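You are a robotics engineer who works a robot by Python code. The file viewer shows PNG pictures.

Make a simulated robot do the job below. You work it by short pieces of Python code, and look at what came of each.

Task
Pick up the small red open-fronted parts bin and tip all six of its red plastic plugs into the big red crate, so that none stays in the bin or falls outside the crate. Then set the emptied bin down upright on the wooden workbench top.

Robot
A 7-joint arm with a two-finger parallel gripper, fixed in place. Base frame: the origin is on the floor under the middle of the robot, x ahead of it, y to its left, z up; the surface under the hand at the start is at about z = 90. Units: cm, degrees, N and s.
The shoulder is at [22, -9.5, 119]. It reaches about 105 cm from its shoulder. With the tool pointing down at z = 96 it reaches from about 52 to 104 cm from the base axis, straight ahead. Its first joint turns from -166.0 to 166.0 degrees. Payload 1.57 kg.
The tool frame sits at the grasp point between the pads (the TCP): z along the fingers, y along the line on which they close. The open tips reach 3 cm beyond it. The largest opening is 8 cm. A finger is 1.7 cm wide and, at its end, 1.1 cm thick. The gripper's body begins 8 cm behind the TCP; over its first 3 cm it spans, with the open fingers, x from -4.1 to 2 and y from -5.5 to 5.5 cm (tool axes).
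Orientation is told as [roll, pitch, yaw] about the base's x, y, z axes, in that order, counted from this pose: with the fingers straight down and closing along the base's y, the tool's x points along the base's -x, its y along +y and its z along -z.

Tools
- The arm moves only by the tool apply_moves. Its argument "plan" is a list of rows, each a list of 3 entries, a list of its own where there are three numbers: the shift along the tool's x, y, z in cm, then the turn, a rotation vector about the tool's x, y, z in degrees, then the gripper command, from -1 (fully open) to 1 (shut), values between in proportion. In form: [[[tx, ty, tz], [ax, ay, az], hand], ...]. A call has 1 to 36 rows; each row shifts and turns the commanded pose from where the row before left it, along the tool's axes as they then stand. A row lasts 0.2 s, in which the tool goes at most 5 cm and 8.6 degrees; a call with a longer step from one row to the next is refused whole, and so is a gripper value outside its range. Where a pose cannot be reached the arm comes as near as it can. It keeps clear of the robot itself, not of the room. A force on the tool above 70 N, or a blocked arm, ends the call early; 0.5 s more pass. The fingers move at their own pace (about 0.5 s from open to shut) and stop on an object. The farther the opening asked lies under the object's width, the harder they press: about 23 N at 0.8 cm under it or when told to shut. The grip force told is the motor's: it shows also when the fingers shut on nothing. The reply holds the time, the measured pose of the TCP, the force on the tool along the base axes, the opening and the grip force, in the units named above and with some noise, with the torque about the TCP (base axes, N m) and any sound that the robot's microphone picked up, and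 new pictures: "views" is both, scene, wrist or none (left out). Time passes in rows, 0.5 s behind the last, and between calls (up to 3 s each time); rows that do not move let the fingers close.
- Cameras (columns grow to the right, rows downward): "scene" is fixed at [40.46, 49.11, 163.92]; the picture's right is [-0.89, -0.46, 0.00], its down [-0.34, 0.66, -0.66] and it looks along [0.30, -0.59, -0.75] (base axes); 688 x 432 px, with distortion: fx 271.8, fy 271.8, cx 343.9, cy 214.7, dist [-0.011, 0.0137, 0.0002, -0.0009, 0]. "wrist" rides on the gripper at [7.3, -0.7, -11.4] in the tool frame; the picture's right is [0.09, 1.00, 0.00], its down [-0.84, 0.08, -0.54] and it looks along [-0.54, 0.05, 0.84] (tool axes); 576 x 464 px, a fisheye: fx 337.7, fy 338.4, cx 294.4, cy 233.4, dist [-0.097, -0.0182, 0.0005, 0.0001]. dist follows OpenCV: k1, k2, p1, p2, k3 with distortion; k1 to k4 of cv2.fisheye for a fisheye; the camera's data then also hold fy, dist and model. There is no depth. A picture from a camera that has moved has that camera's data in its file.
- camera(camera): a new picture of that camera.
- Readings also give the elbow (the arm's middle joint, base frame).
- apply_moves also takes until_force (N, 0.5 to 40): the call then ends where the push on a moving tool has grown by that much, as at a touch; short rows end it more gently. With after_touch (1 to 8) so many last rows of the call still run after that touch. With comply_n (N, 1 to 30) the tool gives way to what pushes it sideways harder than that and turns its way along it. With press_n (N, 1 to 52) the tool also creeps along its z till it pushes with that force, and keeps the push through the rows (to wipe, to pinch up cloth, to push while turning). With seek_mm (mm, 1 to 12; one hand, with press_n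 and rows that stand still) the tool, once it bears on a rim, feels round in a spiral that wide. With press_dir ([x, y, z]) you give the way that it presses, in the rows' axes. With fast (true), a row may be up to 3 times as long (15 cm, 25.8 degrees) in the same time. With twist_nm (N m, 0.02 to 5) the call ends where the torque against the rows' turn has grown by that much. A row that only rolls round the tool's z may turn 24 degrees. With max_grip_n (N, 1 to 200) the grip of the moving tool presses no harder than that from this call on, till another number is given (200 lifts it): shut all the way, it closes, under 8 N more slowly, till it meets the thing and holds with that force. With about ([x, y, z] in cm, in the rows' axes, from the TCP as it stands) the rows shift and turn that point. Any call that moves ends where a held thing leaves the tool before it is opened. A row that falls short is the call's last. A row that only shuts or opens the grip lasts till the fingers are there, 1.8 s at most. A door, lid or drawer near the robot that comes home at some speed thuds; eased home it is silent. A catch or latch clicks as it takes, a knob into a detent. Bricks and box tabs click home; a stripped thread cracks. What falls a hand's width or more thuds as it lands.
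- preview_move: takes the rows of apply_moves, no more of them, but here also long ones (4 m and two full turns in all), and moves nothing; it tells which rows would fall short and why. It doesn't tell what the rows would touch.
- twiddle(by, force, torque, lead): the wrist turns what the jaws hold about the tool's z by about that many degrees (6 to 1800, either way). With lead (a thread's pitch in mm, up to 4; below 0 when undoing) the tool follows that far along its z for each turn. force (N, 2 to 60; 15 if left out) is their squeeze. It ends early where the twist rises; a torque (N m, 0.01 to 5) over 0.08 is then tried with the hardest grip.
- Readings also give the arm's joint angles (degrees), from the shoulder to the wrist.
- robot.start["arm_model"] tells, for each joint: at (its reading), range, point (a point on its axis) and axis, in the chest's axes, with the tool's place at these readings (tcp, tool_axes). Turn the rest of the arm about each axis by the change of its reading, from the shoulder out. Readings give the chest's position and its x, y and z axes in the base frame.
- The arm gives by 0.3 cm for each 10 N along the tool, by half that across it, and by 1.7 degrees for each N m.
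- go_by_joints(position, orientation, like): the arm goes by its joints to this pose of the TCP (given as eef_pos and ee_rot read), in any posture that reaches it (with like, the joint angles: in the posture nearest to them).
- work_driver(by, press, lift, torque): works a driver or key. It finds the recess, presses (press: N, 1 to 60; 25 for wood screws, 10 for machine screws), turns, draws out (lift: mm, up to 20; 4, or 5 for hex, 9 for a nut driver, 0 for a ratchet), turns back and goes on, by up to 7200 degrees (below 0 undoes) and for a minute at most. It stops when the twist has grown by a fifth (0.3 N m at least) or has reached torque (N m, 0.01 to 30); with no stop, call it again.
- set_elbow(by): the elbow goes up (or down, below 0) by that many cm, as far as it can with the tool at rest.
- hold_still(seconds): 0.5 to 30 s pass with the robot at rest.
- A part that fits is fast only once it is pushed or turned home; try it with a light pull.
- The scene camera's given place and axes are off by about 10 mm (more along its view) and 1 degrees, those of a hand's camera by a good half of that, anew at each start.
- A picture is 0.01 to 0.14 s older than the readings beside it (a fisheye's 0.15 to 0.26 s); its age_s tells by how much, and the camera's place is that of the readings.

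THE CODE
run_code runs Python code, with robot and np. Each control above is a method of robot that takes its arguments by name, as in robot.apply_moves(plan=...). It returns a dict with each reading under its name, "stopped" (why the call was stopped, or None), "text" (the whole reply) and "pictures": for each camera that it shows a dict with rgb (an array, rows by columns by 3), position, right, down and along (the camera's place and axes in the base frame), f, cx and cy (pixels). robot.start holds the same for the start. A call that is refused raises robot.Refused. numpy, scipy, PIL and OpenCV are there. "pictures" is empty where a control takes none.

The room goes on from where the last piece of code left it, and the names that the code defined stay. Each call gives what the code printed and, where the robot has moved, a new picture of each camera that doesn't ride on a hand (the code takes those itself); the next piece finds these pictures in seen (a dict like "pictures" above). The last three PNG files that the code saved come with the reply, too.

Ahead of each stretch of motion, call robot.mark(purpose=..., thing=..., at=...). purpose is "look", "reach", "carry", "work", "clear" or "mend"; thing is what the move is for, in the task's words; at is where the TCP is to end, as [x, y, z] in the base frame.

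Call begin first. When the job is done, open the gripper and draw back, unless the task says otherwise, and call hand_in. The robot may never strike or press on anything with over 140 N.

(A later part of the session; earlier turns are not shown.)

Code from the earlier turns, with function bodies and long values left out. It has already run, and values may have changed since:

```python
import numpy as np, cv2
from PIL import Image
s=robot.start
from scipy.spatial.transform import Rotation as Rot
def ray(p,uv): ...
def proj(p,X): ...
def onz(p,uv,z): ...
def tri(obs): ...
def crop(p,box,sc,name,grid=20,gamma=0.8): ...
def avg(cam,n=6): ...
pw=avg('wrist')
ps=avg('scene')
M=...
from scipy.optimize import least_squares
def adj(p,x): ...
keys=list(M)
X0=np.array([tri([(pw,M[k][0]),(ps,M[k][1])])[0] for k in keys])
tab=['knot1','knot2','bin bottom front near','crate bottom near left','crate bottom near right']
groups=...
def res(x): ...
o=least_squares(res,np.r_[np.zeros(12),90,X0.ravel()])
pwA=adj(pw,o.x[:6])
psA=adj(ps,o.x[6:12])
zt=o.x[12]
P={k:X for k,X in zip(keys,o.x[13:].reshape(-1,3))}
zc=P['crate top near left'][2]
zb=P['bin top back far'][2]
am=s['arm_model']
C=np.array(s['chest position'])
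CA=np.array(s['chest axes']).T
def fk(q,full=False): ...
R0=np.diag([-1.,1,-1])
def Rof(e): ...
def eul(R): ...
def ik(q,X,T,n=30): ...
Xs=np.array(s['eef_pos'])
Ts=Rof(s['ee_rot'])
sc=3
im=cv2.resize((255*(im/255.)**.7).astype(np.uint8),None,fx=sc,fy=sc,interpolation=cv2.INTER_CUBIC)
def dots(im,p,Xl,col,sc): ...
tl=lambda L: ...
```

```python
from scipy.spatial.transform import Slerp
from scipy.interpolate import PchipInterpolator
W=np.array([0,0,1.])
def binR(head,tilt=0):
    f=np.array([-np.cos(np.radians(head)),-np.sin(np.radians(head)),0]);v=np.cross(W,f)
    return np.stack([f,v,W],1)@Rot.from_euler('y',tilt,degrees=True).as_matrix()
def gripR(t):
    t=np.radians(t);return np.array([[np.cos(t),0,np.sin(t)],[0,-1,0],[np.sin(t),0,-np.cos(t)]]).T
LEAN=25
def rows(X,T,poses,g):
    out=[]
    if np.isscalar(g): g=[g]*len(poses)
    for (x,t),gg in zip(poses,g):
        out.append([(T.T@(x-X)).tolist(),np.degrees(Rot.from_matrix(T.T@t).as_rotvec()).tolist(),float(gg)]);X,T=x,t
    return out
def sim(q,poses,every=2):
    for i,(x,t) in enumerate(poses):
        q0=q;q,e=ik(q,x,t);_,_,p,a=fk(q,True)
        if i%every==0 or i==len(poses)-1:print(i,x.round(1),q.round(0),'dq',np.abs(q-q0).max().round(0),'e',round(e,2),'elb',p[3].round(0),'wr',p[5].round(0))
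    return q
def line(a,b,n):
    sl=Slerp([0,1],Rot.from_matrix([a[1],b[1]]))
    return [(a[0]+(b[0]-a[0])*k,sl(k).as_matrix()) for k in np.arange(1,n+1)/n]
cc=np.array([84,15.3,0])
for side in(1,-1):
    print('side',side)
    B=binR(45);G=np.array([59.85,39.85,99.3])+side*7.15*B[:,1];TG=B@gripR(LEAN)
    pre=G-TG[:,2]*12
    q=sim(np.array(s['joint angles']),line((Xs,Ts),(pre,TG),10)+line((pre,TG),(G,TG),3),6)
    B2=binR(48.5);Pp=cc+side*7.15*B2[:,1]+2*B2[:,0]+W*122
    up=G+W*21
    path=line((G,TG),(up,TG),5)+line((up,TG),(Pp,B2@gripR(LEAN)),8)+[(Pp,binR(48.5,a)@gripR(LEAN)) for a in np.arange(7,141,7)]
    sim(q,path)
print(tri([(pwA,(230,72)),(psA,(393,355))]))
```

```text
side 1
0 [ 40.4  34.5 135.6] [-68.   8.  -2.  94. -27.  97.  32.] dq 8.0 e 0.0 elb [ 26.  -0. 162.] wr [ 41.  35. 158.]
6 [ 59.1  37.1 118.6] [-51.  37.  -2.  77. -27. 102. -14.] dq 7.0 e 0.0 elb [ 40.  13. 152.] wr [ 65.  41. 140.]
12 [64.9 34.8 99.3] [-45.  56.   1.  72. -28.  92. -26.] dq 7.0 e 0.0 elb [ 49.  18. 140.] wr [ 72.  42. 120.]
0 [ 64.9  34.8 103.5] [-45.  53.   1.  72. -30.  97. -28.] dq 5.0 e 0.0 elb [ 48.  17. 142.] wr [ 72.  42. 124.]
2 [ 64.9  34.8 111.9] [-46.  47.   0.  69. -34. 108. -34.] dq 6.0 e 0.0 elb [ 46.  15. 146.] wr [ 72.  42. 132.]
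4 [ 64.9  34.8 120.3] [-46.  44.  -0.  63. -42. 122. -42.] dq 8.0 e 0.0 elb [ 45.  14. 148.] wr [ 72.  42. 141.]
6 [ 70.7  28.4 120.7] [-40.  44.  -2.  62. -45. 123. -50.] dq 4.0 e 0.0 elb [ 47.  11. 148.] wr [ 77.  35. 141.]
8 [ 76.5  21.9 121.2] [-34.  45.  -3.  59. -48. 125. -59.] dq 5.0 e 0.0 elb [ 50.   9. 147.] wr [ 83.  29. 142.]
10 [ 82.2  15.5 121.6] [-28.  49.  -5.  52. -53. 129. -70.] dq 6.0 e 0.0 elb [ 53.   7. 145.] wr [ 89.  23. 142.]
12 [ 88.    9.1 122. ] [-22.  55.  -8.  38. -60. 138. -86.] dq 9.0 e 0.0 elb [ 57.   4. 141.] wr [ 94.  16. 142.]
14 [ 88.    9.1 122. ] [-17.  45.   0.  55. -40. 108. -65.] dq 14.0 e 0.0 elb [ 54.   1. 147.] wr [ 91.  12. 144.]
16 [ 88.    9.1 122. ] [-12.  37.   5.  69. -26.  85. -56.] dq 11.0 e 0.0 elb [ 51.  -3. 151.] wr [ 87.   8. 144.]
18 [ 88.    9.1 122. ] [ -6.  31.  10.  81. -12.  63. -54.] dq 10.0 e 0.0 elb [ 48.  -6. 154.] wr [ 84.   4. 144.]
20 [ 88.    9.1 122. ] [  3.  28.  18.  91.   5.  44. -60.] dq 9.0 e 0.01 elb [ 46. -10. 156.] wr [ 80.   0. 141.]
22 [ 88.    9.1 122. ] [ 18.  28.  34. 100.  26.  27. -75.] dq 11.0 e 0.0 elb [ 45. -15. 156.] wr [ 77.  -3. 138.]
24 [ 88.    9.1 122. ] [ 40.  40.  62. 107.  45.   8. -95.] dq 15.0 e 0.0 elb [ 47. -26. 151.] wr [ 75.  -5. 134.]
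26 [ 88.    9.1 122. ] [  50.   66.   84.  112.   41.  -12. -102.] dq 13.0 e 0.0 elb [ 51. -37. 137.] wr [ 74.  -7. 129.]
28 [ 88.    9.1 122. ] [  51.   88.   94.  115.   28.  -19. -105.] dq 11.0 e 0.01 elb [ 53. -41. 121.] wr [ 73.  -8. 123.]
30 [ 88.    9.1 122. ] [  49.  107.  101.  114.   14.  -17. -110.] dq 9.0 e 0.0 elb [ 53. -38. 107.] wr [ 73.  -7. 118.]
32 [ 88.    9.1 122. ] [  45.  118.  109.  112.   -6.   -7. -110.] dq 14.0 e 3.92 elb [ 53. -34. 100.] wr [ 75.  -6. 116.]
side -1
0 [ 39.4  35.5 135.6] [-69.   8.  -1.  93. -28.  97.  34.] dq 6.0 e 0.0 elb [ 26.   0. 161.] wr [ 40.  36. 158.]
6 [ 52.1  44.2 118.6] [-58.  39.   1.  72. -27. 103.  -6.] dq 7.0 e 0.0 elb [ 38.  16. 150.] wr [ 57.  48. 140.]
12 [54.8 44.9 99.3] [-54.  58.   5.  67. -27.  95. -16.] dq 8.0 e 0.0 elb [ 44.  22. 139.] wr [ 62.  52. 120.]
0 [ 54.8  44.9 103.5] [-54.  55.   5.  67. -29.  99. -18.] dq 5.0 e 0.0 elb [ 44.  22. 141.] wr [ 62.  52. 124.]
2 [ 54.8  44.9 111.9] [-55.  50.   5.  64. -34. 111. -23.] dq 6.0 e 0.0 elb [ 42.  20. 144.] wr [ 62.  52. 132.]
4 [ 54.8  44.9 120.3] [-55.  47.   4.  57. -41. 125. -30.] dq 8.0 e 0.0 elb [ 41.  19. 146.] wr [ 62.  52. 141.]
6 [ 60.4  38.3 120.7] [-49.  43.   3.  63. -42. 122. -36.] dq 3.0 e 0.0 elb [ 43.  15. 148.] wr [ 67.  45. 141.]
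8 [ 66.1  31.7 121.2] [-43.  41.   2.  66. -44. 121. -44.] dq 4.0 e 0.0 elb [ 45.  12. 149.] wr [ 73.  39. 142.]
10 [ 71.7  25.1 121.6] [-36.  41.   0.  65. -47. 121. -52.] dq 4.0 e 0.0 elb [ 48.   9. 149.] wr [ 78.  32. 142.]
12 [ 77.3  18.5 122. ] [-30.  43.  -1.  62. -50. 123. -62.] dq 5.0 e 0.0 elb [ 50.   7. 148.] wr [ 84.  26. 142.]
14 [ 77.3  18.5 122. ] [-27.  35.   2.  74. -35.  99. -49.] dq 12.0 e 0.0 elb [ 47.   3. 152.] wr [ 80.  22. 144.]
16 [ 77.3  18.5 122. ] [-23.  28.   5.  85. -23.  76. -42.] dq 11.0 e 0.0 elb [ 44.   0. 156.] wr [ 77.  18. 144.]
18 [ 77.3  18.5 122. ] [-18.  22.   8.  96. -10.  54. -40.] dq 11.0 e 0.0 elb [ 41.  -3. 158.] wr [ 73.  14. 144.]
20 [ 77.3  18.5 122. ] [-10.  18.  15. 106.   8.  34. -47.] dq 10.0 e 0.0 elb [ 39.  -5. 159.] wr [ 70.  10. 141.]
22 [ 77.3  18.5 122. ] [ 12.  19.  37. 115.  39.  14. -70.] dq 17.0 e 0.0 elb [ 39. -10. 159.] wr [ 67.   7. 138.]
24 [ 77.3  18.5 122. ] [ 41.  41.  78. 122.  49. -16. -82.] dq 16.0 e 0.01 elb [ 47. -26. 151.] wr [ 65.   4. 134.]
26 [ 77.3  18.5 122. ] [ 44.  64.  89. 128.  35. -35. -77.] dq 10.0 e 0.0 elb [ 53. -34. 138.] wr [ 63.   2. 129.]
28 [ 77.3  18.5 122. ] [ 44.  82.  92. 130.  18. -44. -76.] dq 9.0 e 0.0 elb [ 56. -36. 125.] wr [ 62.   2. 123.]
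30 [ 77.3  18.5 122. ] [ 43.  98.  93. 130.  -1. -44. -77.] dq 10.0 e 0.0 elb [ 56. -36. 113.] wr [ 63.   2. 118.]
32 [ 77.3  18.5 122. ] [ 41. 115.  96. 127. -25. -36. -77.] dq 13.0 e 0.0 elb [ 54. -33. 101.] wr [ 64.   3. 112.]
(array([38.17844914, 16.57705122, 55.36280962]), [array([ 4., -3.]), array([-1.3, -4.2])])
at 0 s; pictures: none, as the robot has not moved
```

```python
for side in(1,-1):
  B=binR(45);G=np.array([59.85,39.85,99.3])+side*7.15*B[:,1];TG=B@gripR(LEAN)
  pre=G-TG[:,2]*12
  q0=np.array(s['joint angles'])
  for x,t in line((Xs,Ts),(pre,TG),10)+line((pre,TG),(G,TG),3): q0,e=ik(q0,x,t)
  for head in(70,85,100,115,0,-20,-40):
    B2=binR(head);Pp=cc+side*7.15*B2[:,1]+2*B2[:,0]+W*122
    up=G+W*21
    path=line((G,TG),(up,TG),5)+line((up,TG),(Pp,binR(head,14)@gripR(LEAN)),12)+[(Pp,binR(head,a)@gripR(LEAN)) for a in np.arange(21,134,7)]
    q=q0;Q=[];E=[]
    for x,t in path: q,e=ik(q,x,t);Q.append(q);E.append(e)
    Q=np.array(Q);p=fk(q,True)[2]
    print(side,head,'err',round(max(E),2),'j6 range',Q[:,5].min().round(),Q[:,5].max().round(),'dq',np.abs(np.diff(Q,axis=0)).max().round(),'q',q.round(),'elb',p[3].round(),'wr',p[5].round())
B=binR(45);G=np.array([59.85,39.85,99.3])-7.15*B[:,1];TG=B@gripR(LEAN);pre=G-TG[:,2]*12
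head=90;B2=binR(head);Pp=cc-7.15*B2[:,1]+2*B2[:,0]+W*122
pl=rows(Xs,Ts,[(pre,TG),(G,TG),(G+21*W,TG),(Pp,binR(head,14)@gripR(LEAN)),(Pp,binR(head,70)@gripR(LEAN)),(Pp,binR(head,135)@gripR(LEAN))],0)
r=robot.preview_move(plan=pl);print(r)
```

```text
1 70 err 0.0 j6 range 35.0 122.0 dq 10.0 q [  44.   85.   79.   97.   52.   40. -158.] elb [ 56. -37. 122.] wr [ 83.  -9. 115.]
1 85 err 0.0 j6 range 61.0 122.0 dq 8.0 q [  34.   77.   67.   82.   39.   67. -149.] elb [ 59. -30. 127.] wr [ 89.  -9. 115.]
1 100 err 0.0 j6 range 85.0 122.0 dq 8.0 q [  24.   76.   59.   66.   26.   91. -145.] elb [ 63. -24. 127.] wr [ 95.  -7. 115.]
1 115 err 0.0 j6 range 97.0 122.0 dq 8.0 q [  12.   80.   53.   46.   12.  118. -146.] elb [ 65. -15. 125.] wr [100.  -3. 115.]
1 0 err 0.01 j6 range -70.0 122.0 dq 17.0 q [-81.  77. -75. 129.  55. -70.  72.] elb [ 33.  32. 128.] wr [ 61.   8. 115.]
1 -20 err 0.01 j6 range -16.0 122.0 dq 14.0 q [ -90.  116. -102.  124.  -13.  -11.  128.] elb [ 26.  30. 101.] wr [ 60.  17. 115.]
1 -40 err 0.0 j6 range 40.0 122.0 dq 9.0 q [-91.  82. -78. 113. -72.  44. 136.] elb [ 25.  34. 124.] wr [ 61.  25. 115.]
-1 70 err 11.48 j6 range 38.0 125.0 dq 19.0 q [  48.   81.   78.  121.   86.   38. -172.] elb [ 54. -39. 125.] wr [ 69.  -4. 115.]
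-1 85 err 0.08 j6 range 57.0 125.0 dq 11.0 q [  42.   66.   63.  112.   58.   66. -172.] elb [ 55. -34. 135.] wr [ 75.  -7. 115.]
-1 100 err 0.0 j6 range 72.0 125.0 dq 8.0 q [  33.   60.   49.  100.   40.   93. -168.] elb [ 57. -28. 138.] wr [ 81.  -9. 115.]
-1 115 err 0.0 j6 range 79.0 125.0 dq 8.0 q [  27.   63.   45.   86.   21.  113. -165.] elb [ 59. -25. 136.] wr [ 87.  -9. 115.]
-1 0 err 0.01 j6 range -27.0 125.0 dq 15.0 q [ -92.  112. -101.  117.   21.  -22.  102.] elb [ 25.  31. 104.] wr [ 61.  22. 115.]
-1 -20 err 0.01 j6 range 14.0 125.0 dq 11.0 q [-90. 101. -94. 102. -48.  17. 137.] elb [ 26.  33. 111.] wr [ 64.  30. 115.]
-1 -40 err 0.0 j6 range 54.0 125.0 dq 8.0 q [-81.  83. -75.  84. -63.  58. 111.] elb [ 33.  33. 123.] wr [ 71.  36. 115.]
{'stopped': None, 'text': 'every row is in reach', 'every row is in reach': '', 'pictures': {}}
at 0 s; pictures: scene
```

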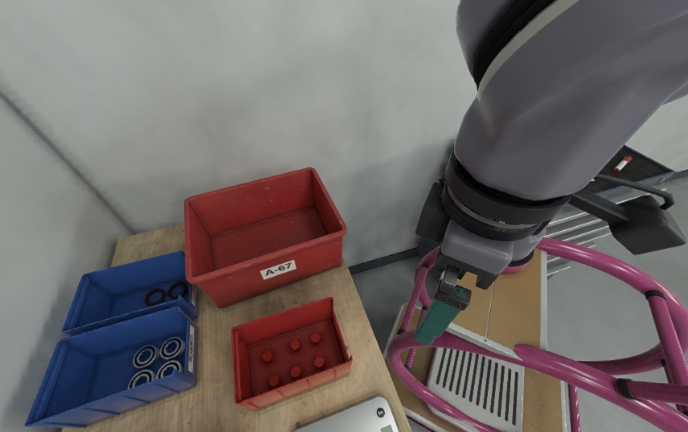

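```python
def ease(n):
    k=np.arange(1,n+1)/n;return .5*k+.5*(1-np.cos(np.pi*k))/2 if n<4 else .25*k+.75*(1-np.cos(np.pi*k))/2
def eline(a,b,n):
    sl=Slerp([0,1],Rot.from_matrix([a[1],b[1]]))
    return [(a[0]+(b[0]-a[0])*k,sl(min(k,1)).as_matrix()) for k in ease(n)]
cmd=(Xs,Ts)
def go(poses,g,**kw):
    global cmd,last
    pl=rows(cmd[0],cmd[1],poses,g)
    last=robot.apply_moves(plan=pl,**kw);print(last['text'])
    cmd=poses[-1]
    print('aim',cmd[0].round(2),eul(cmd[1]).round(1))
    return last
B=binR(45);G=np.array([59.85,39.85,99.3])-7.15*B[:,1];TG=B@gripR(LEAN);pre=G-TG[:,2]*11
robot.mark(purpose='reach',thing='small red parts bin',at=G.round(1).tolist())
n=12
go(eline(cmd,(pre,TG),n),np.linspace(-1,-.15,n))
pw1=avg('wrist');ps1=avg('scene')
crop(pw1,(0,0,576,464),2,'a.png',grid=40)
```

```text
clock: 2.9
eef_pos: [58.01, 48.08, 109.26]
ee_rot: [0.0, 25.3, 45.0]
wrist_force: [-0.1, 0.4, 0.9]
torque: [0.01, 0.02, -0.01]
gripper_width: 4.61
finger_force: 0.0
joint angles: [-54.6, 59.0, 4.7, 49.4, -38.8, 118.7, -27.4]
elbow: [44.76, 22.55, 138.0]
joints allow a turn about the tool's z of: [260.0, -150.0]
chest position: [22.11, 0.08, 118.9]
chest axes: [[1.0, 0.0, -0.0009], [0.0, 1.0, -0.0008], [0.0009, 0.0008, 1.0]]
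aim [ 58.08  48.19 109.27] [ 0. 25. 45.]
at 3 s; pictures: scene, a.png
```

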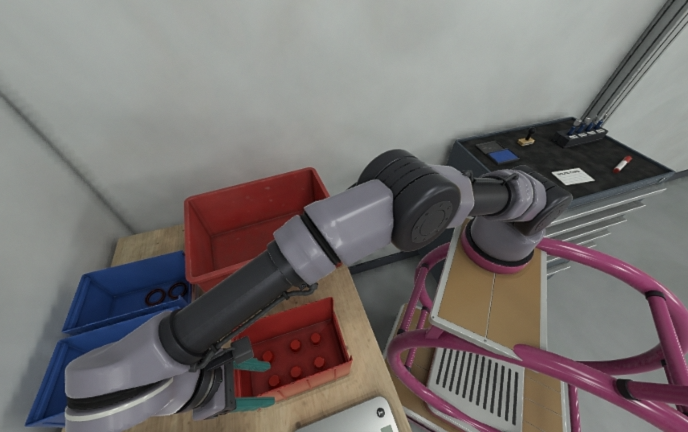

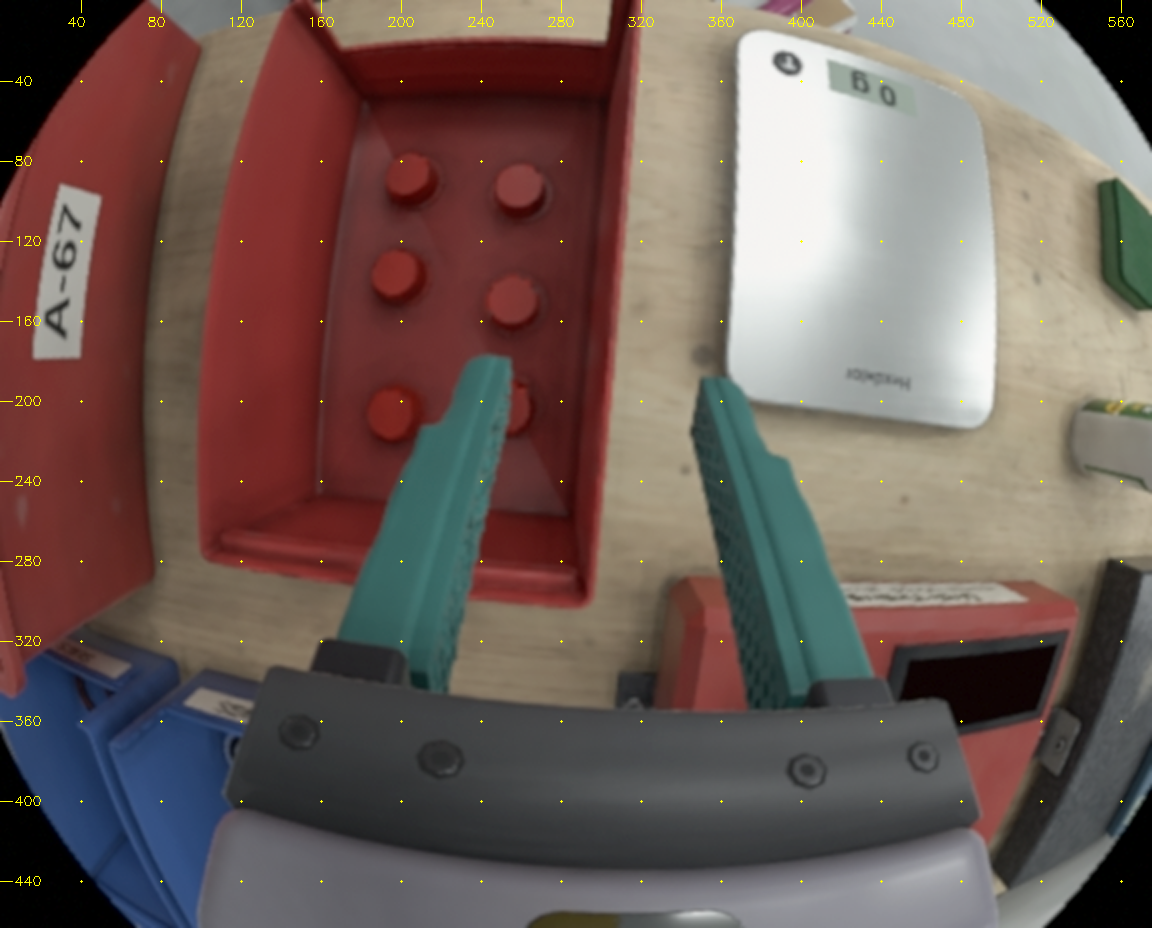

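```python
crop(pw1,(90,0,340,160),6,'a.png')
crop(pw1,(90,160,380,320),5,'b.png')
```

```text
at 3 s; pictures: a.png, b.png
```

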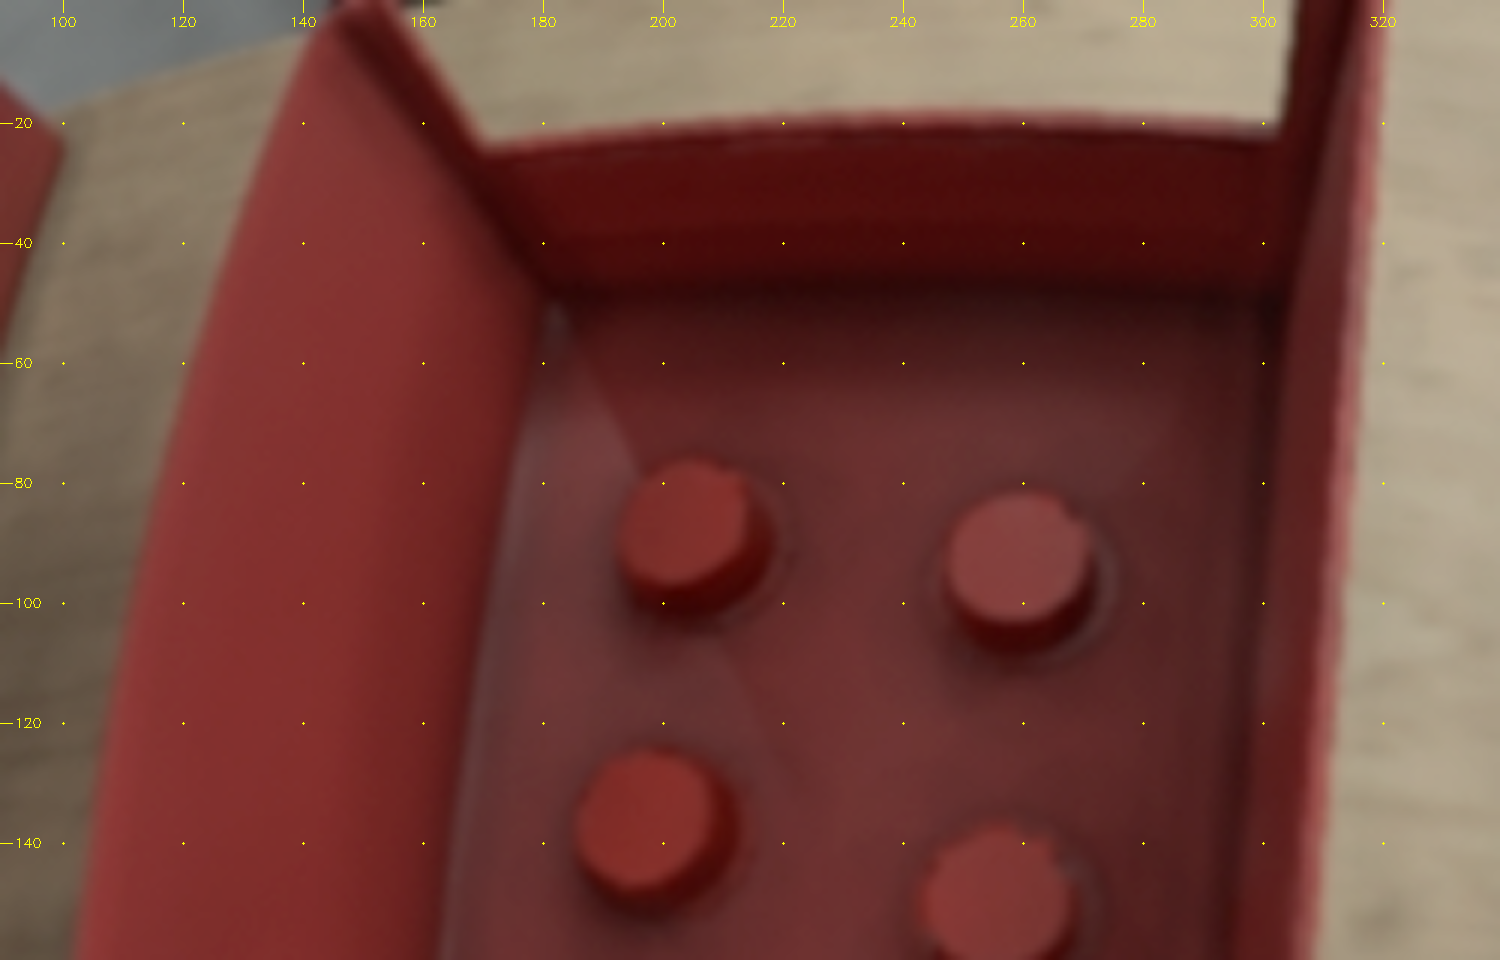

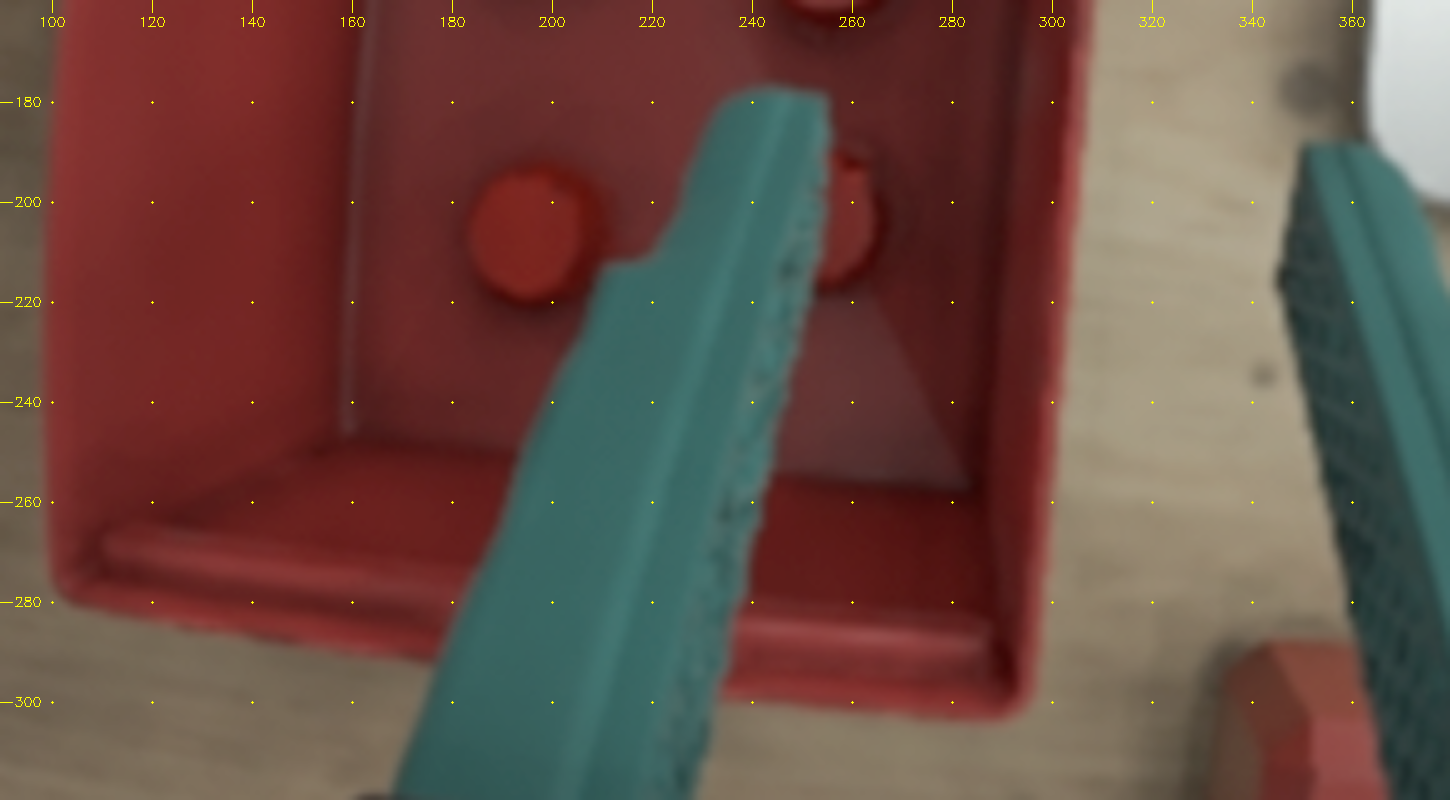

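```python
M1={'plugA':(203.7,86.5),'plugB':(197.3,136),'plugC':(194.8,206.5),'plugD':(259.3,92.5),'plugE':(255.7,149),
'bin top back far':(101.5,279),'bin top back near':(294,302.5),'floor back far':(158,247.5),
'crate bottom near right':(100.5,23.5),'crate bottom near left':(76,289),'label a':(50,97.5),'label b':(39.5,178.5),'label c':(16.5,178.5),'label d':(30,91.5)}
X1=np.array(last['eef_pos']);T1=Rof(last['ee_rot'])
def adjw(p,T,x): return adj(p,np.r_[T@x[:3],T@x[3:6]])
def res(x):
    a=adjw(pw,Ts,x[:6]);c=adjw(pw1,T1,x[:6]);b=adj(ps,x[6:12]);zt=x[12];X=x[13:].reshape(-1,3)
    r=[x[:3]/.35,x[3:6]/.35,x[6:9]/.7,x[9:12]/.6,[(zt-90)/1.]]
    r.append(((proj(a,X)-np.array([M[k][0] for k in keys]))/.7).ravel())
    r.append(((proj(b,X)-np.array([M[k][1] for k in keys]))/.6).ravel())
    r.append(((proj(c,[X[keys.index(k)] for k in M1])-np.array(list(M1.values())))/1.2).ravel())
    r.append([(X[keys.index(k),2]-zt)/.2 for k in tab])
    for g in groups:
        z=np.array([X[keys.index(k),2] for k in g]);r.append((z-z.mean())/.1)
    return np.concatenate(r)
o=least_squares(res,o.x,loss='soft_l1');print(o.cost,o.x[:13].round(2))
P={k:X for k,X in zip(keys,o.x[13:].reshape(-1,3))}
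for k in keys:print(k,P[k].round(2))
pwA=adjw(pw,Ts,o.x[:6]);pw1A=adjw(pw1,T1,o.x[:6]);psA=adj(ps,o.x[6:12]);zt=o.x[12];zb=P['bin top back far'][2]
wx=o.x[:6].copy()
for c in(pw1,pw1A):
  print('rim in tool frame')
  for uv in[(318.5,5),(315.5,40),(311.5,100),(307,160),(302,220),(296.5,280)]:
    X=onz(c,uv,zb);print(X.round(2),(T1.T@(X-X1)).round(2))
  print('floor edge')
  for uv in[(301,50),(297.5,100),(293.5,160),(285,255)]:
    X=onz(c,uv,zt+.3);print(X.round(2),(T1.T@(X-X1)).round(2))
  print('tips',proj(c,[X1+T1@np.array([xx,yy,3]) for xx in(.85,-.85) for yy in(-2.3,2.3)]).round(1))
print('lip',tri([(pw1A,(170,24)),(psA,(332.5,313))]))
```

```text
12.446170512619707 [ 3.500e-01 -5.400e-01 -2.900e-01  1.500e-01  2.700e-01 -1.500e-01
 -1.000e-01  2.500e-01 -7.500e-01  1.000e-01  7.000e-02 -4.300e-01
  8.976e+01]
plugA [56.71 32.8  91.74]
plugB [60.31 36.57 91.73]
plugC [64.86 41.67 91.75]
plugD [53.1  37.19 91.75]
plugE [56.97 41.43 91.76]
plugF [60.43 45.15 91.74]
bin top front far [ 55.62  25.61 102.11]
bin top back far [ 71.84  41.8  102.08]
bin top back near [ 61.68  51.95 102.12]
bin top front near [ 45.99  34.97 102.12]
bin bottom front near [45.82 35.84 89.8 ]
floor back far [71.26 41.93 89.8 ]
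knot1 [66.82 26.77 89.74]
knot2 [48.99 31.03 89.79]
crate bottom near left [84.79 37.53 89.75]
crate bottom near right [60.99  9.99 89.72]
label a [69.59 20.74 96.95]
label b [75.5  27.57 96.96]
label c [ 75.49  27.51 101.55]
label d [ 69.62  20.61 101.51]
crate top near right [ 61.18   9.61 106.87]
crate top far right [ 81.18  -7.83 106.85]
crate top near left [ 85.44  37.63 106.87]
rim in tool frame
[ 46.66  37.72 102.08] [10.81  0.7  13.05]
[ 49.05  40.06 102.08] [ 7.79  0.67 11.62]
[ 52.26  43.34 102.08] [3.64 0.71 9.66]
[ 55.01  46.11 102.08] [0.11 0.73 7.99]
[ 57.62  48.72 102.08] [-3.23  0.73  6.41]
[ 60.32  51.39 102.08] [-6.66  0.71  4.79]
floor edge
[46.27 36.39 90.06] [ 6.78  0.04 24.44]
[50.37 40.64 90.06] [ 1.44  0.14 21.92]
[54.65 45.08 90.06] [-4.14  0.26 19.28]
[61.27 51.6  90.06] [-12.54   0.18  15.31]
tips [[247.6 177.1]
 [345.3 185.3]
 [246.6 209. ]
 [339.9 216.4]]
rim in tool frame
[ 46.64  36.87 102.08] [11.36  0.11 13.31]
[ 49.08  39.29 102.08] [ 8.26  0.1  11.84]
[ 52.36  42.65 102.08] [4.02 0.15 9.84]
[ 55.16  45.49 102.08] [0.41 0.18 8.13]
[ 57.82  48.16 102.08] [-3.    0.2   6.52]
[ 60.55  50.89 102.08] [-6.49  0.19  4.87]
floor edge
[46.3  35.54 90.06] [ 7.29 -0.59 24.68]
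[50.46 39.88 90.06] [ 1.87 -0.46 22.12]
[54.79 44.4  90.06] [-3.79 -0.32 19.44]
[61.47 51.02 90.06] [-12.3   -0.36  15.42]
tips [[259.6 183.6]
 [354.4 192.2]
 [258.  214.6]
 [348.6 222.1]]
lip (array([54.93854819, 26.97386855, 96.9609099 ]), [array([ 3.7, -0.3]), array([-0.6, -1.4])])
at 3 s; pictures: none, as the robot has not moved
```

```python
res0=res
def res2(x):
    a=adjw(pw,Ts,x[:6]);c=adjw(pw1,T1,x[:6])
    u1=proj(c,[X1+T1@np.array([.85,yy,3]) for yy in(-2.3,2.3)]);u0=proj(a,[Xs+Ts@np.array([.85,yy,3]) for yy in(-4,4)])
    return np.r_[res0(x),(u1.mean(0)-[302.8,183.5])/[.5,2],(u0.mean(0)-[301.3,184.3])/[.5,2]]
o=least_squares(res2,o.x,loss='soft_l1');print(o.cost,o.x[:13].round(2),res2(o.x)[-4:].round(1))
P={k:X for k,X in zip(keys,o.x[13:].reshape(-1,3))}
for k in keys[6:]:print(k,P[k].round(2))
pwA=adjw(pw,Ts,o.x[:6]);pw1A=adjw(pw1,T1,o.x[:6]);psA=adj(ps,o.x[6:12]);zt=o.x[12];zb=P['bin top back far'][2]
wx=o.x[:6].copy();c=pw1A
rim=np.array([onz(c,uv,zb) for uv in[(318.5,5),(315.5,40),(311.5,100),(307,160),(302,220),(296.5,280)]])
print(rim.round(2),((rim-X1)@T1).round(2))
fl=np.array([onz(c,uv,zt+.3) for uv in[(301,50),(297.5,100),(293.5,160),(285,255)]]);print(((fl-X1)@T1).round(2))
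d=rim[-1]-rim[0];print('head',np.degrees(np.arctan2(d[1],d[0])))
for uv in[(285,398.5),(310,388)]:print('rib bottom',onz(psA,uv,zt).round(2))
for uv in[(337,167),(354.5,189)]:print('rib bottom w',onz(pwA,uv,zt).round(2))
```

```text
21.466779594998982 [ 2.700e-01 -2.900e-01 -5.900e-01  1.100e-01  4.100e-01 -2.000e-01
 -9.000e-02  4.600e-01 -5.500e-01  1.400e-01  1.500e-01 -3.800e-01
  9.002e+01] [-2.2  0.4  8.1 -0.2]
bin top front far [ 55.55  25.92 102.41]
bin top back far [ 71.7   42.11 102.38]
bin top back near [ 61.58  52.22 102.42]
bin top front near [ 45.93  35.25 102.42]
bin bottom front near [45.74 36.13 90.06]
floor back far [71.1  42.23 90.13]
knot1 [66.71 27.09 90.  ]
knot2 [48.92 31.33 90.05]
crate bottom near left [84.63 37.85 90.01]
crate bottom near right [60.91 10.33 89.99]
label a [69.49 21.07 97.22]
label b [75.38 27.9  97.23]
label c [ 75.38  27.83 101.8 ]
label d [ 69.54  20.94 101.76]
crate top near right [ 61.13   9.94 107.13]
crate top far right [ 81.07  -7.41 107.1 ]
crate top near left [ 85.3   37.94 107.12]
[[ 46.58  37.17 102.38]
 [ 49.02  39.59 102.38]
 [ 52.29  42.94 102.38]
 [ 55.09  45.79 102.38]
 [ 57.73  48.45 102.38]
 [ 60.46  51.16 102.38]] [[11.34  0.37 12.97]
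 [ 8.24  0.35 11.51]
 [ 4.    0.41  9.5 ]
 [ 0.39  0.45  7.8 ]
 [-3.    0.46  6.19]
 [-6.48  0.45  4.55]]
[[  7.3   -0.32  24.4 ]
 [  1.87  -0.19  21.83]
 [ -3.79  -0.05  19.15]
 [-12.28  -0.09  15.14]]
head 45.231626557700665
rib bottom [56.37 47.11 90.02]
rib bottom [52.4  42.85 90.02]
rib bottom w [52.2  43.06 90.02]
rib bottom w [56.44 47.26 90.02]
at 3 s; pictures: none, as the robot has not moved
```

```python
HEAD=45.2
GR=Rot.from_euler('x',1.2,degrees=True).as_matrix()@gripR(LEAN)
G=np.array([54.61,45.16,99.4]);TG=binR(HEAD)@GR
robot.mark(purpose='reach',thing='small red parts bin',at=G.round(1).tolist())
go(eline(cmd,(G,TG),6)+[(G,TG)]*5,[-.15,-.15,-.1,0,.1,.2,.5,1,1,1,1])
pw2=avg('wrist',3)
crop(pw2,(0,0,576,464),2,'a.png',grid=40)
```

```text
clock: 6.2
eef_pos: [54.51, 45.2, 99.32]
ee_rot: [-1.5, 25.0, 44.7]
wrist_force: [-1.5, 0.0, 1.3]
mean force: [-0.04, -0.41, 1.02]
torque: [0.05, -0.59, -0.03]
gripper_width: 0.3
finger_force: 23.2
joint angles: [-54.6, 58.0, 6.1, 67.3, -29.3, 95.0, -14.5]
elbow: [44.08, 22.32, 138.33]
joints allow a turn about the tool's z of: [270.0, -170.0]
chest position: [22.1, 0.07, 118.9]
chest axes: [[1.0, 0.0, -0.0009], [0.0, 1.0, -0.0007], [0.0009, 0.0007, 1.0]]
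aim [54.61 45.16 99.4 ] [-1.3 25.  44.6]
at 6 s; pictures: scene, a.png
```

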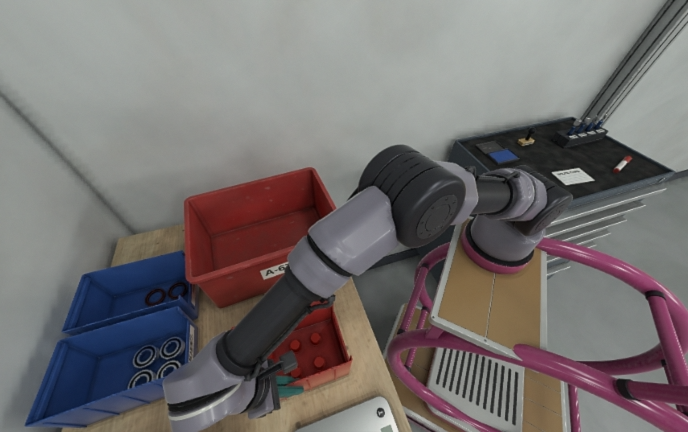

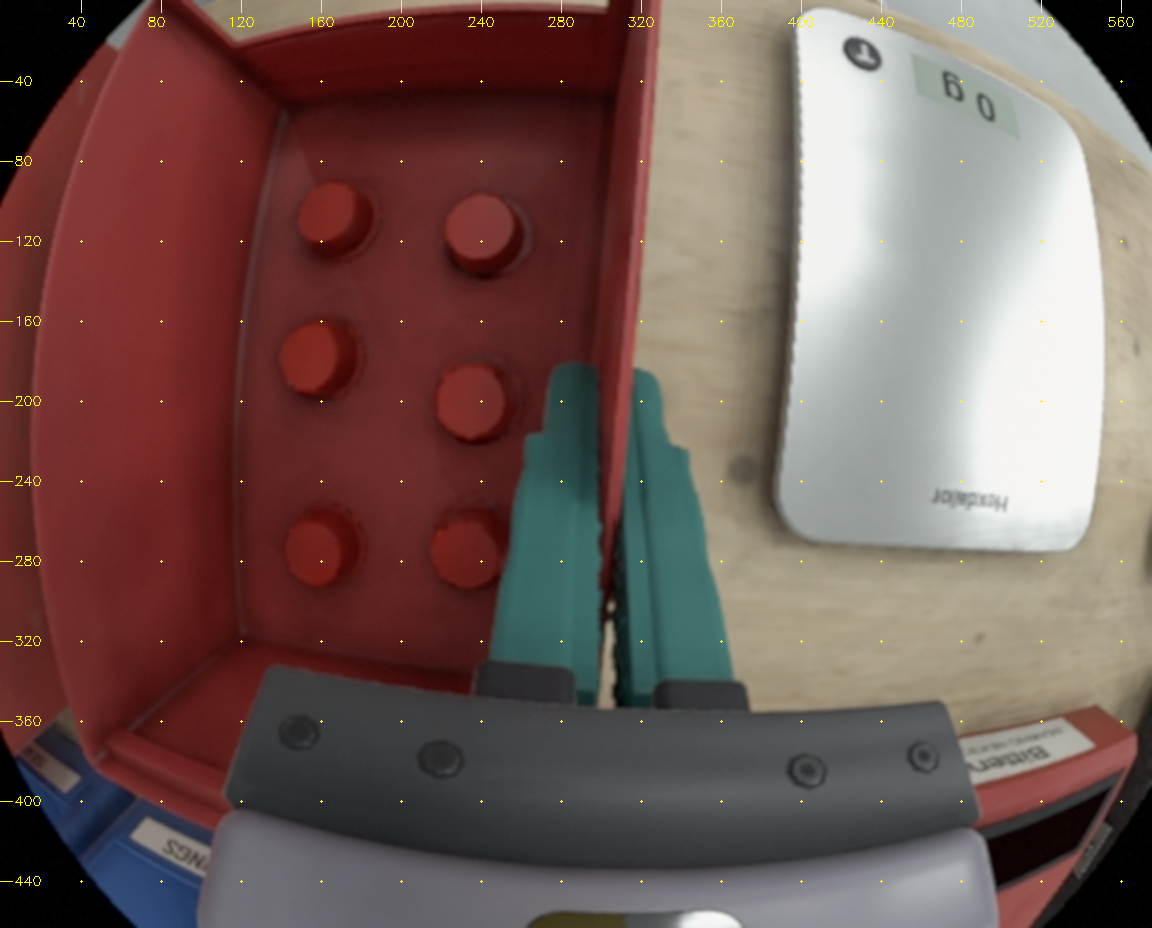

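```python
def pose(c,head,tilt): return (np.array(c,float),binR(head,tilt)@GR)
def spline(K,n,lin=.25):
    # K rows: t,x,y,z,head,tilt
    K=np.array(K,float);f=PchipInterpolator(K[:,0],K[:,1:])
    k=np.arange(1,n+1)/n;k=lin*k+(1-lin)*(1-np.cos(np.pi*k))/2
    V=f(K[0,0]+k*(K[-1,0]-K[0,0]));return [pose(v[:3],v[3],v[4]) for v in V]
robot.mark(purpose='carry',thing='small red parts bin',at=[56.5,43,120.5])
L=spline([[0,*G,HEAD,0],[.45,G[0],G[1],108.9,HEAD,0],[1,56.5,43,120.5,HEAD+3,0]],10)
go(L+[L[-1]]*2,1)
pw3=avg('wrist',3)
crop(pw3,(0,0,576,464),2,'a.png',grid=40)
```

```text
clock: 9.5
eef_pos: [56.6, 43.17, 120.51]
ee_rot: [-1.1, 25.1, 47.8]
wrist_force: [0.3, -0.7, -3.9]
mean force: [0.04, -0.14, -3.7]
torque: [0.23, 0.19, -0.01]
gripper_width: 0.3
finger_force: 23.2
joint angles: [-53.4, 45.6, 5.2, 58.8, -44.6, 125.2, -34.2]
elbow: [41.73, 18.19, 146.59]
joints allow a turn about the tool's z of: [270.0, -150.0]
chest position: [22.12, 0.07, 118.9]
chest axes: [[1.0, 0.0, -0.001], [0.0, 1.0, -0.0008], [0.001, 0.0008, 1.0]]
aim [ 56.5  43.  120.5] [-1.3 25.  47.6]
at 9 s; pictures: scene, a.png
```

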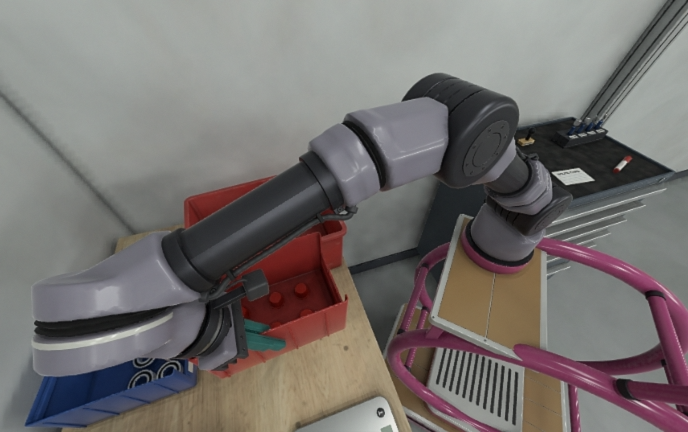

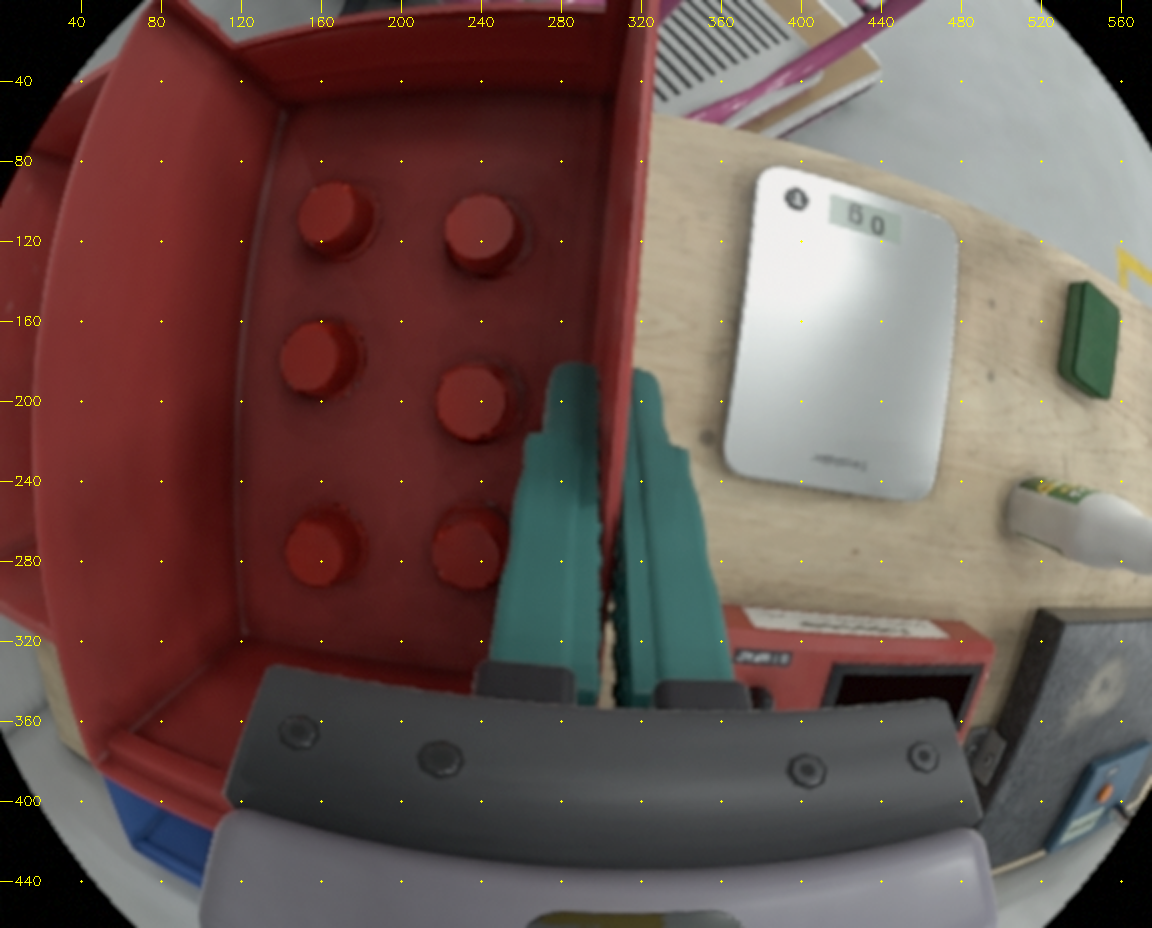

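```python
c1,c2,c3=[P['crate top '+k] for k in('near right','far right','near left')];c4=c2+c3-c1;cc=(c2+c3)/2
print(cc,c4)
rimP=np.concatenate([np.linspace(a,b,80) for a,b in((c1,c2),(c2,c4),(c4,c3),(c3,c1))])
rimP=rimP+(rimP-cc)/np.linalg.norm(rimP-cc,axis=1,keepdims=True)*.5
def boxd(Pl,lo,hi): return np.linalg.norm(np.maximum(np.maximum(lo-Pl,Pl-hi),0),axis=1).min()
def clear(x,t,q):
    Bm=t@GR.T;pb=(rimP-x)@Bm;pt=(rimP-x)@t;p=fk(q,True)[2]
    fa=np.linspace(p[3],p[5],30)
    return dict(bin=boxd(pb,np.array([-11,-.5,-9.5]),np.array([12.5,14.6,3.1])),cam=boxd(pt,np.array([2,-3,-16]),np.array([11,2,-9.5])),body=boxd(pt,np.array([-5,-5.5,-22]),np.array([5,5.5,-8])),
      wrist=np.linalg.norm(rimP-p[5],axis=1).min()-7,fore=np.linalg.norm(rimP[:,None]-fa[None],axis=2).min()-5)
H2=98;B2=binR(H2);Pp=cc-7.1*B2[:,1]+3*B2[:,0];print(Pp)
x0=cmd[0]
K=[[0,*x0,HEAD+3,0],[1.2,66.5,27.5,122.5,72,3],[2.4,Pp[0]-.6,Pp[1]+2,123.3,94,18],[3.4,Pp[0],Pp[1],123,H2,48],[4.6,Pp[0],Pp[1],121.5,H2,86],[6.2,Pp[0],Pp[1],122,H2,120]]
L=spline(K,34,lin=.55)
q=np.array(last['joint angles'])
for i,(x,t) in enumerate(L+[pose([Pp[0],Pp[1],124],H2,135)]):
    q,e=ik(q,x,t)
    if i%2==0 or i>32:print(i,x.round(1),q.round(),fk(q,True)[2][3].round(),{k:round(v,1) for k,v in clear(x,t,q).items()})
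pl=rows(*cmd,L,1);print(max(np.linalg.norm(r[0]) for r in pl),[round(np.linalg.norm(r[1]),1) for r in pl])
print(robot.preview_move(plan=rows(*cmd,L+[pose([Pp[0],Pp[1],124],H2,135)],1))['text'])
```

```text
[ 83.18306101  15.26716973 107.10876888] [105.23236907  20.59075055 107.09234233]
[ 76.56967702  11.3082365  107.10876888]
0 [ 57.4  41.6 120.7] [-52.  45.   5.  61. -45. 124. -37.] [ 42.  17. 147.] {'bin': np.float64(9.2), 'cam': np.float64(30.7), 'body': np.float64(26.0), 'wrist': np.float64(34.5), 'fore': np.float64(36.5)}
2 [ 59.5  38.3 121.2] [-50.  42.   5.  65. -47. 122. -42.] [ 42.  15. 149.] {'bin': np.float64(5.7), 'cam': np.float64(29.0), 'body': np.float64(24.4), 'wrist': np.float64(33.3), 'fore': np.float64(35.3)}
4 [ 62.   34.5 121.8] [-47.  39.   6.  69. -48. 117. -48.] [ 43.  13. 150.] {'bin': np.float64(4.9), 'cam': np.float64(27.3), 'body': np.float64(23.0), 'wrist': np.float64(32.2), 'fore': np.float64(34.2)}
6 [ 64.7  30.2 122.3] [-43.  36.   6.  74. -48. 112. -54.] [ 43.  10. 152.] {'bin': np.float64(5.2), 'cam': np.float64(26.0), 'body': np.float64(22.0), 'wrist': np.float64(31.2), 'fore': np.float64(33.2)}
8 [ 67.9  25.4 122.7] [-38.  32.   6.  79. -48. 105. -61.] [ 43.   7. 154.] {'bin': np.float64(5.2), 'cam': np.float64(25.3), 'body': np.float64(21.5), 'wrist': np.float64(30.5), 'fore': np.float64(32.5)}
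10 [ 71.9  19.6 123. ] [-31.  29.   7.  84. -45.  95. -71.] [ 43.   3. 155.] {'bin': np.float64(6.6), 'cam': np.float64(25.5), 'body': np.float64(22.1), 'wrist': np.float64(30.4), 'fore': np.float64(32.4)}
12 [ 75.3  14.5 123.3] [-22.  26.   9.  87. -39.  86. -81.] [ 43.  -0. 156.] {'bin': np.float64(4.3), 'cam': np.float64(26.7), 'body': np.float64(23.0), 'wrist': np.float64(31.6), 'fore': np.float64(33.6)}
14 [ 76.2  12.5 123.3] [-14.  24.  12.  89. -29.  79. -90.] [ 43.  -3. 157.] {'bin': np.float64(2.9), 'cam': np.float64(26.1), 'body': np.float64(24.0), 'wrist': np.float64(32.8), 'fore': np.float64(34.8)}
16 [ 76.5  11.5 123.1] [  -4.   23.   16.   93.  -13.   73. -101.] [ 43.  -7. 158.] {'bin': np.float64(3.6), 'cam': np.float64(22.8), 'body': np.float64(22.8), 'wrist': np.float64(31.8), 'fore': np.float64(33.8)}
18 [ 76.6  11.3 122.9] [   5.   24.   21.   95.    3.   70. -114.] [ 43. -10. 157.] {'bin': np.float64(4.7), 'cam': np.float64(19.0), 'body': np.float64(20.5), 'wrist': np.float64(28.9), 'fore': np.float64(30.9)}
20 [ 76.6  11.3 122.2] [  14.   27.   26.   99.   17.   70. -127.] [ 45. -13. 156.] {'bin': np.float64(4.5), 'cam': np.float64(14.5), 'body': np.float64(17.5), 'wrist': np.float64(24.6), 'fore': np.float64(26.6)}
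22 [ 76.6  11.3 121.6] [  21.   32.   31.  101.   27.   73. -138.] [ 47. -17. 154.] {'bin': np.float64(3.8), 'cam': np.float64(10.5), 'body': np.float64(14.7), 'wrist': np.float64(19.9), 'fore': np.float64(21.9)}
24 [ 76.6  11.3 121.5] [  25.   36.   35.  102.   33.   76. -146.] [ 49. -19. 152.] {'bin': np.float64(4.1), 'cam': np.float64(8.1), 'body': np.float64(13.0), 'wrist': np.float64(16.3), 'fore': np.float64(18.3)}
26 [ 76.6  11.3 121.5] [  28.   40.   38.  103.   37.   79. -152.] [ 50. -22. 150.] {'bin': np.float64(4.5), 'cam': np.float64(6.4), 'body': np.float64(11.6), 'wrist': np.float64(13.1), 'fore': np.float64(15.1)}
28 [ 76.6  11.3 121.6] [  30.   44.   40.  103.   39.   82. -157.] [ 51. -24. 148.] {'bin': np.float64(5.6), 'cam': np.float64(5.1), 'body': np.float64(10.7), 'wrist': np.float64(10.5), 'fore': np.float64(12.5)}
30 [ 76.6  11.3 121.7] [  32.   47.   42.  103.   40.   84. -160.] [ 52. -25. 146.] {'bin': np.float64(6.4), 'cam': np.float64(3.9), 'body': np.float64(9.9), 'wrist': np.float64(8.4), 'fore': np.float64(10.4)}
32 [ 76.6  11.3 121.9] [  32.   50.   44.  104.   41.   86. -162.] [ 53. -26. 145.] {'bin': np.float64(6.9), 'cam': np.float64(2.9), 'body': np.float64(8.6), 'wrist': np.float64(7.0), 'fore': np.float64(9.0)}
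33 [ 76.6  11.3 122. ] [  33.   50.   44.  104.   42.   86. -163.] [ 53. -26. 144.] {'bin': np.float64(7.0), 'cam': np.float64(2.6), 'body': np.float64(8.1), 'wrist': np.float64(6.4), 'fore': np.float64(8.4)}
34 [ 76.6  11.3 124. ] [  35.   58.   50.  104.   44.   93. -169.] [ 55. -29. 140.] {'bin': np.float64(8.3), 'cam': np.float64(2.7), 'body': np.float64(4.6), 'wrist': np.float64(2.6), 'fore': np.float64(4.6)}
3.64437116685227 [np.float64(2.2), np.float64(2.4), np.float64(2.6), np.float64(2.8), np.float64(3.1), np.float64(3.2), np.float64(3.4), np.float64(3.6), np.float64(4.0), np.float64(4.7), np.float64(5.1), np.float64(5.2), np.float64(5.0), np.float64(4.4), np.float64(5.4), np.float64(7.0), np.float64(7.7), np.float64(7.7), np.float64(7.2), np.float64(7.5), np.float64(7.5), np.float64(7.1), np.float64(6.5), np.float64(5.6), np.float64(5.0), np.float64(4.6), np.float64(4.3), np.float64(3.9), np.float64(3.4), np.float64(3.1), np.float64(2.7), np.float64(2.3), np.float64(2.0), np.float64(1.7)]
every row is in reach
at 9 s; pictures: scene
```

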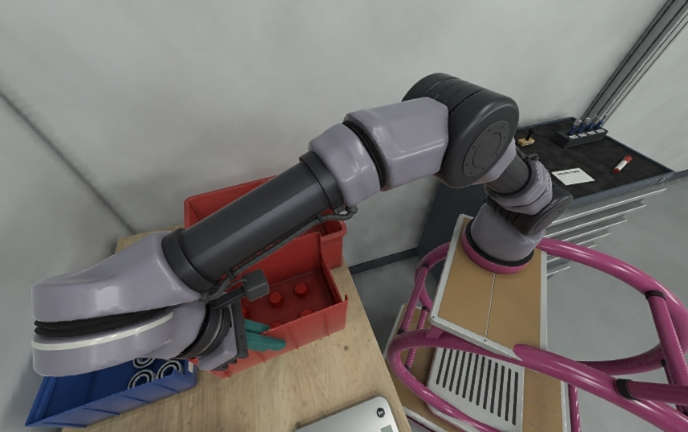

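```python
K=[[0,*x0,HEAD+3,0],[1.2,66.5,27.5,122.8,72,3],[2.4,Pp[0]-.6,Pp[1]+2,123.8,94,18],[3.4,Pp[0],Pp[1],123.2,H2,48],[4.6,Pp[0],Pp[1],121.7,H2,86],[6.2,Pp[0],Pp[1],122.5,H2,120]]
L=spline(K,34,lin=.55)
robot.mark(purpose='work',thing='tip the red plastic plugs from the parts bin into the big red crate',at=L[-1][0].round(1).tolist())
go(L+[L[-1]]*2,1)
pw4=avg('wrist',3);ps4=avg('scene',3)
crop(pw4,(0,0,576,464),2,'a.png',grid=0)
crop(ps4,(160,100,420,340),5,'b.png',grid=0)
```

```text
clock: 17.4
eef_pos: [76.53, 11.16, 122.56]
ee_rot: [169.8, -84.9, -72.7]
wrist_force: [0.0, 0.4, -2.9]
mean force: [-0.06, -0.11, -3.02]
torque: [-0.21, 0.23, 0.03]
gripper_width: 0.3
finger_force: 23.0
joint angles: [32.0, 48.9, 43.0, 103.8, 42.2, 88.1, -163.3]
elbow: [52.9, -25.68, 145.16]
joints allow a turn about the tool's z of: [360.0, -100.0]
chest position: [22.14, -0.07, 118.92]
chest axes: [[1.0, 0.0, -0.0012], [0.0, 1.0, 0.0007], [0.0012, -0.0007, 1.0]]
heard: thud, thud, thud, thud
aim [ 76.57  11.31 122.5 ] [173.1 -85.  -76.2]
at 17 s; pictures: scene, a.png, b.png
```

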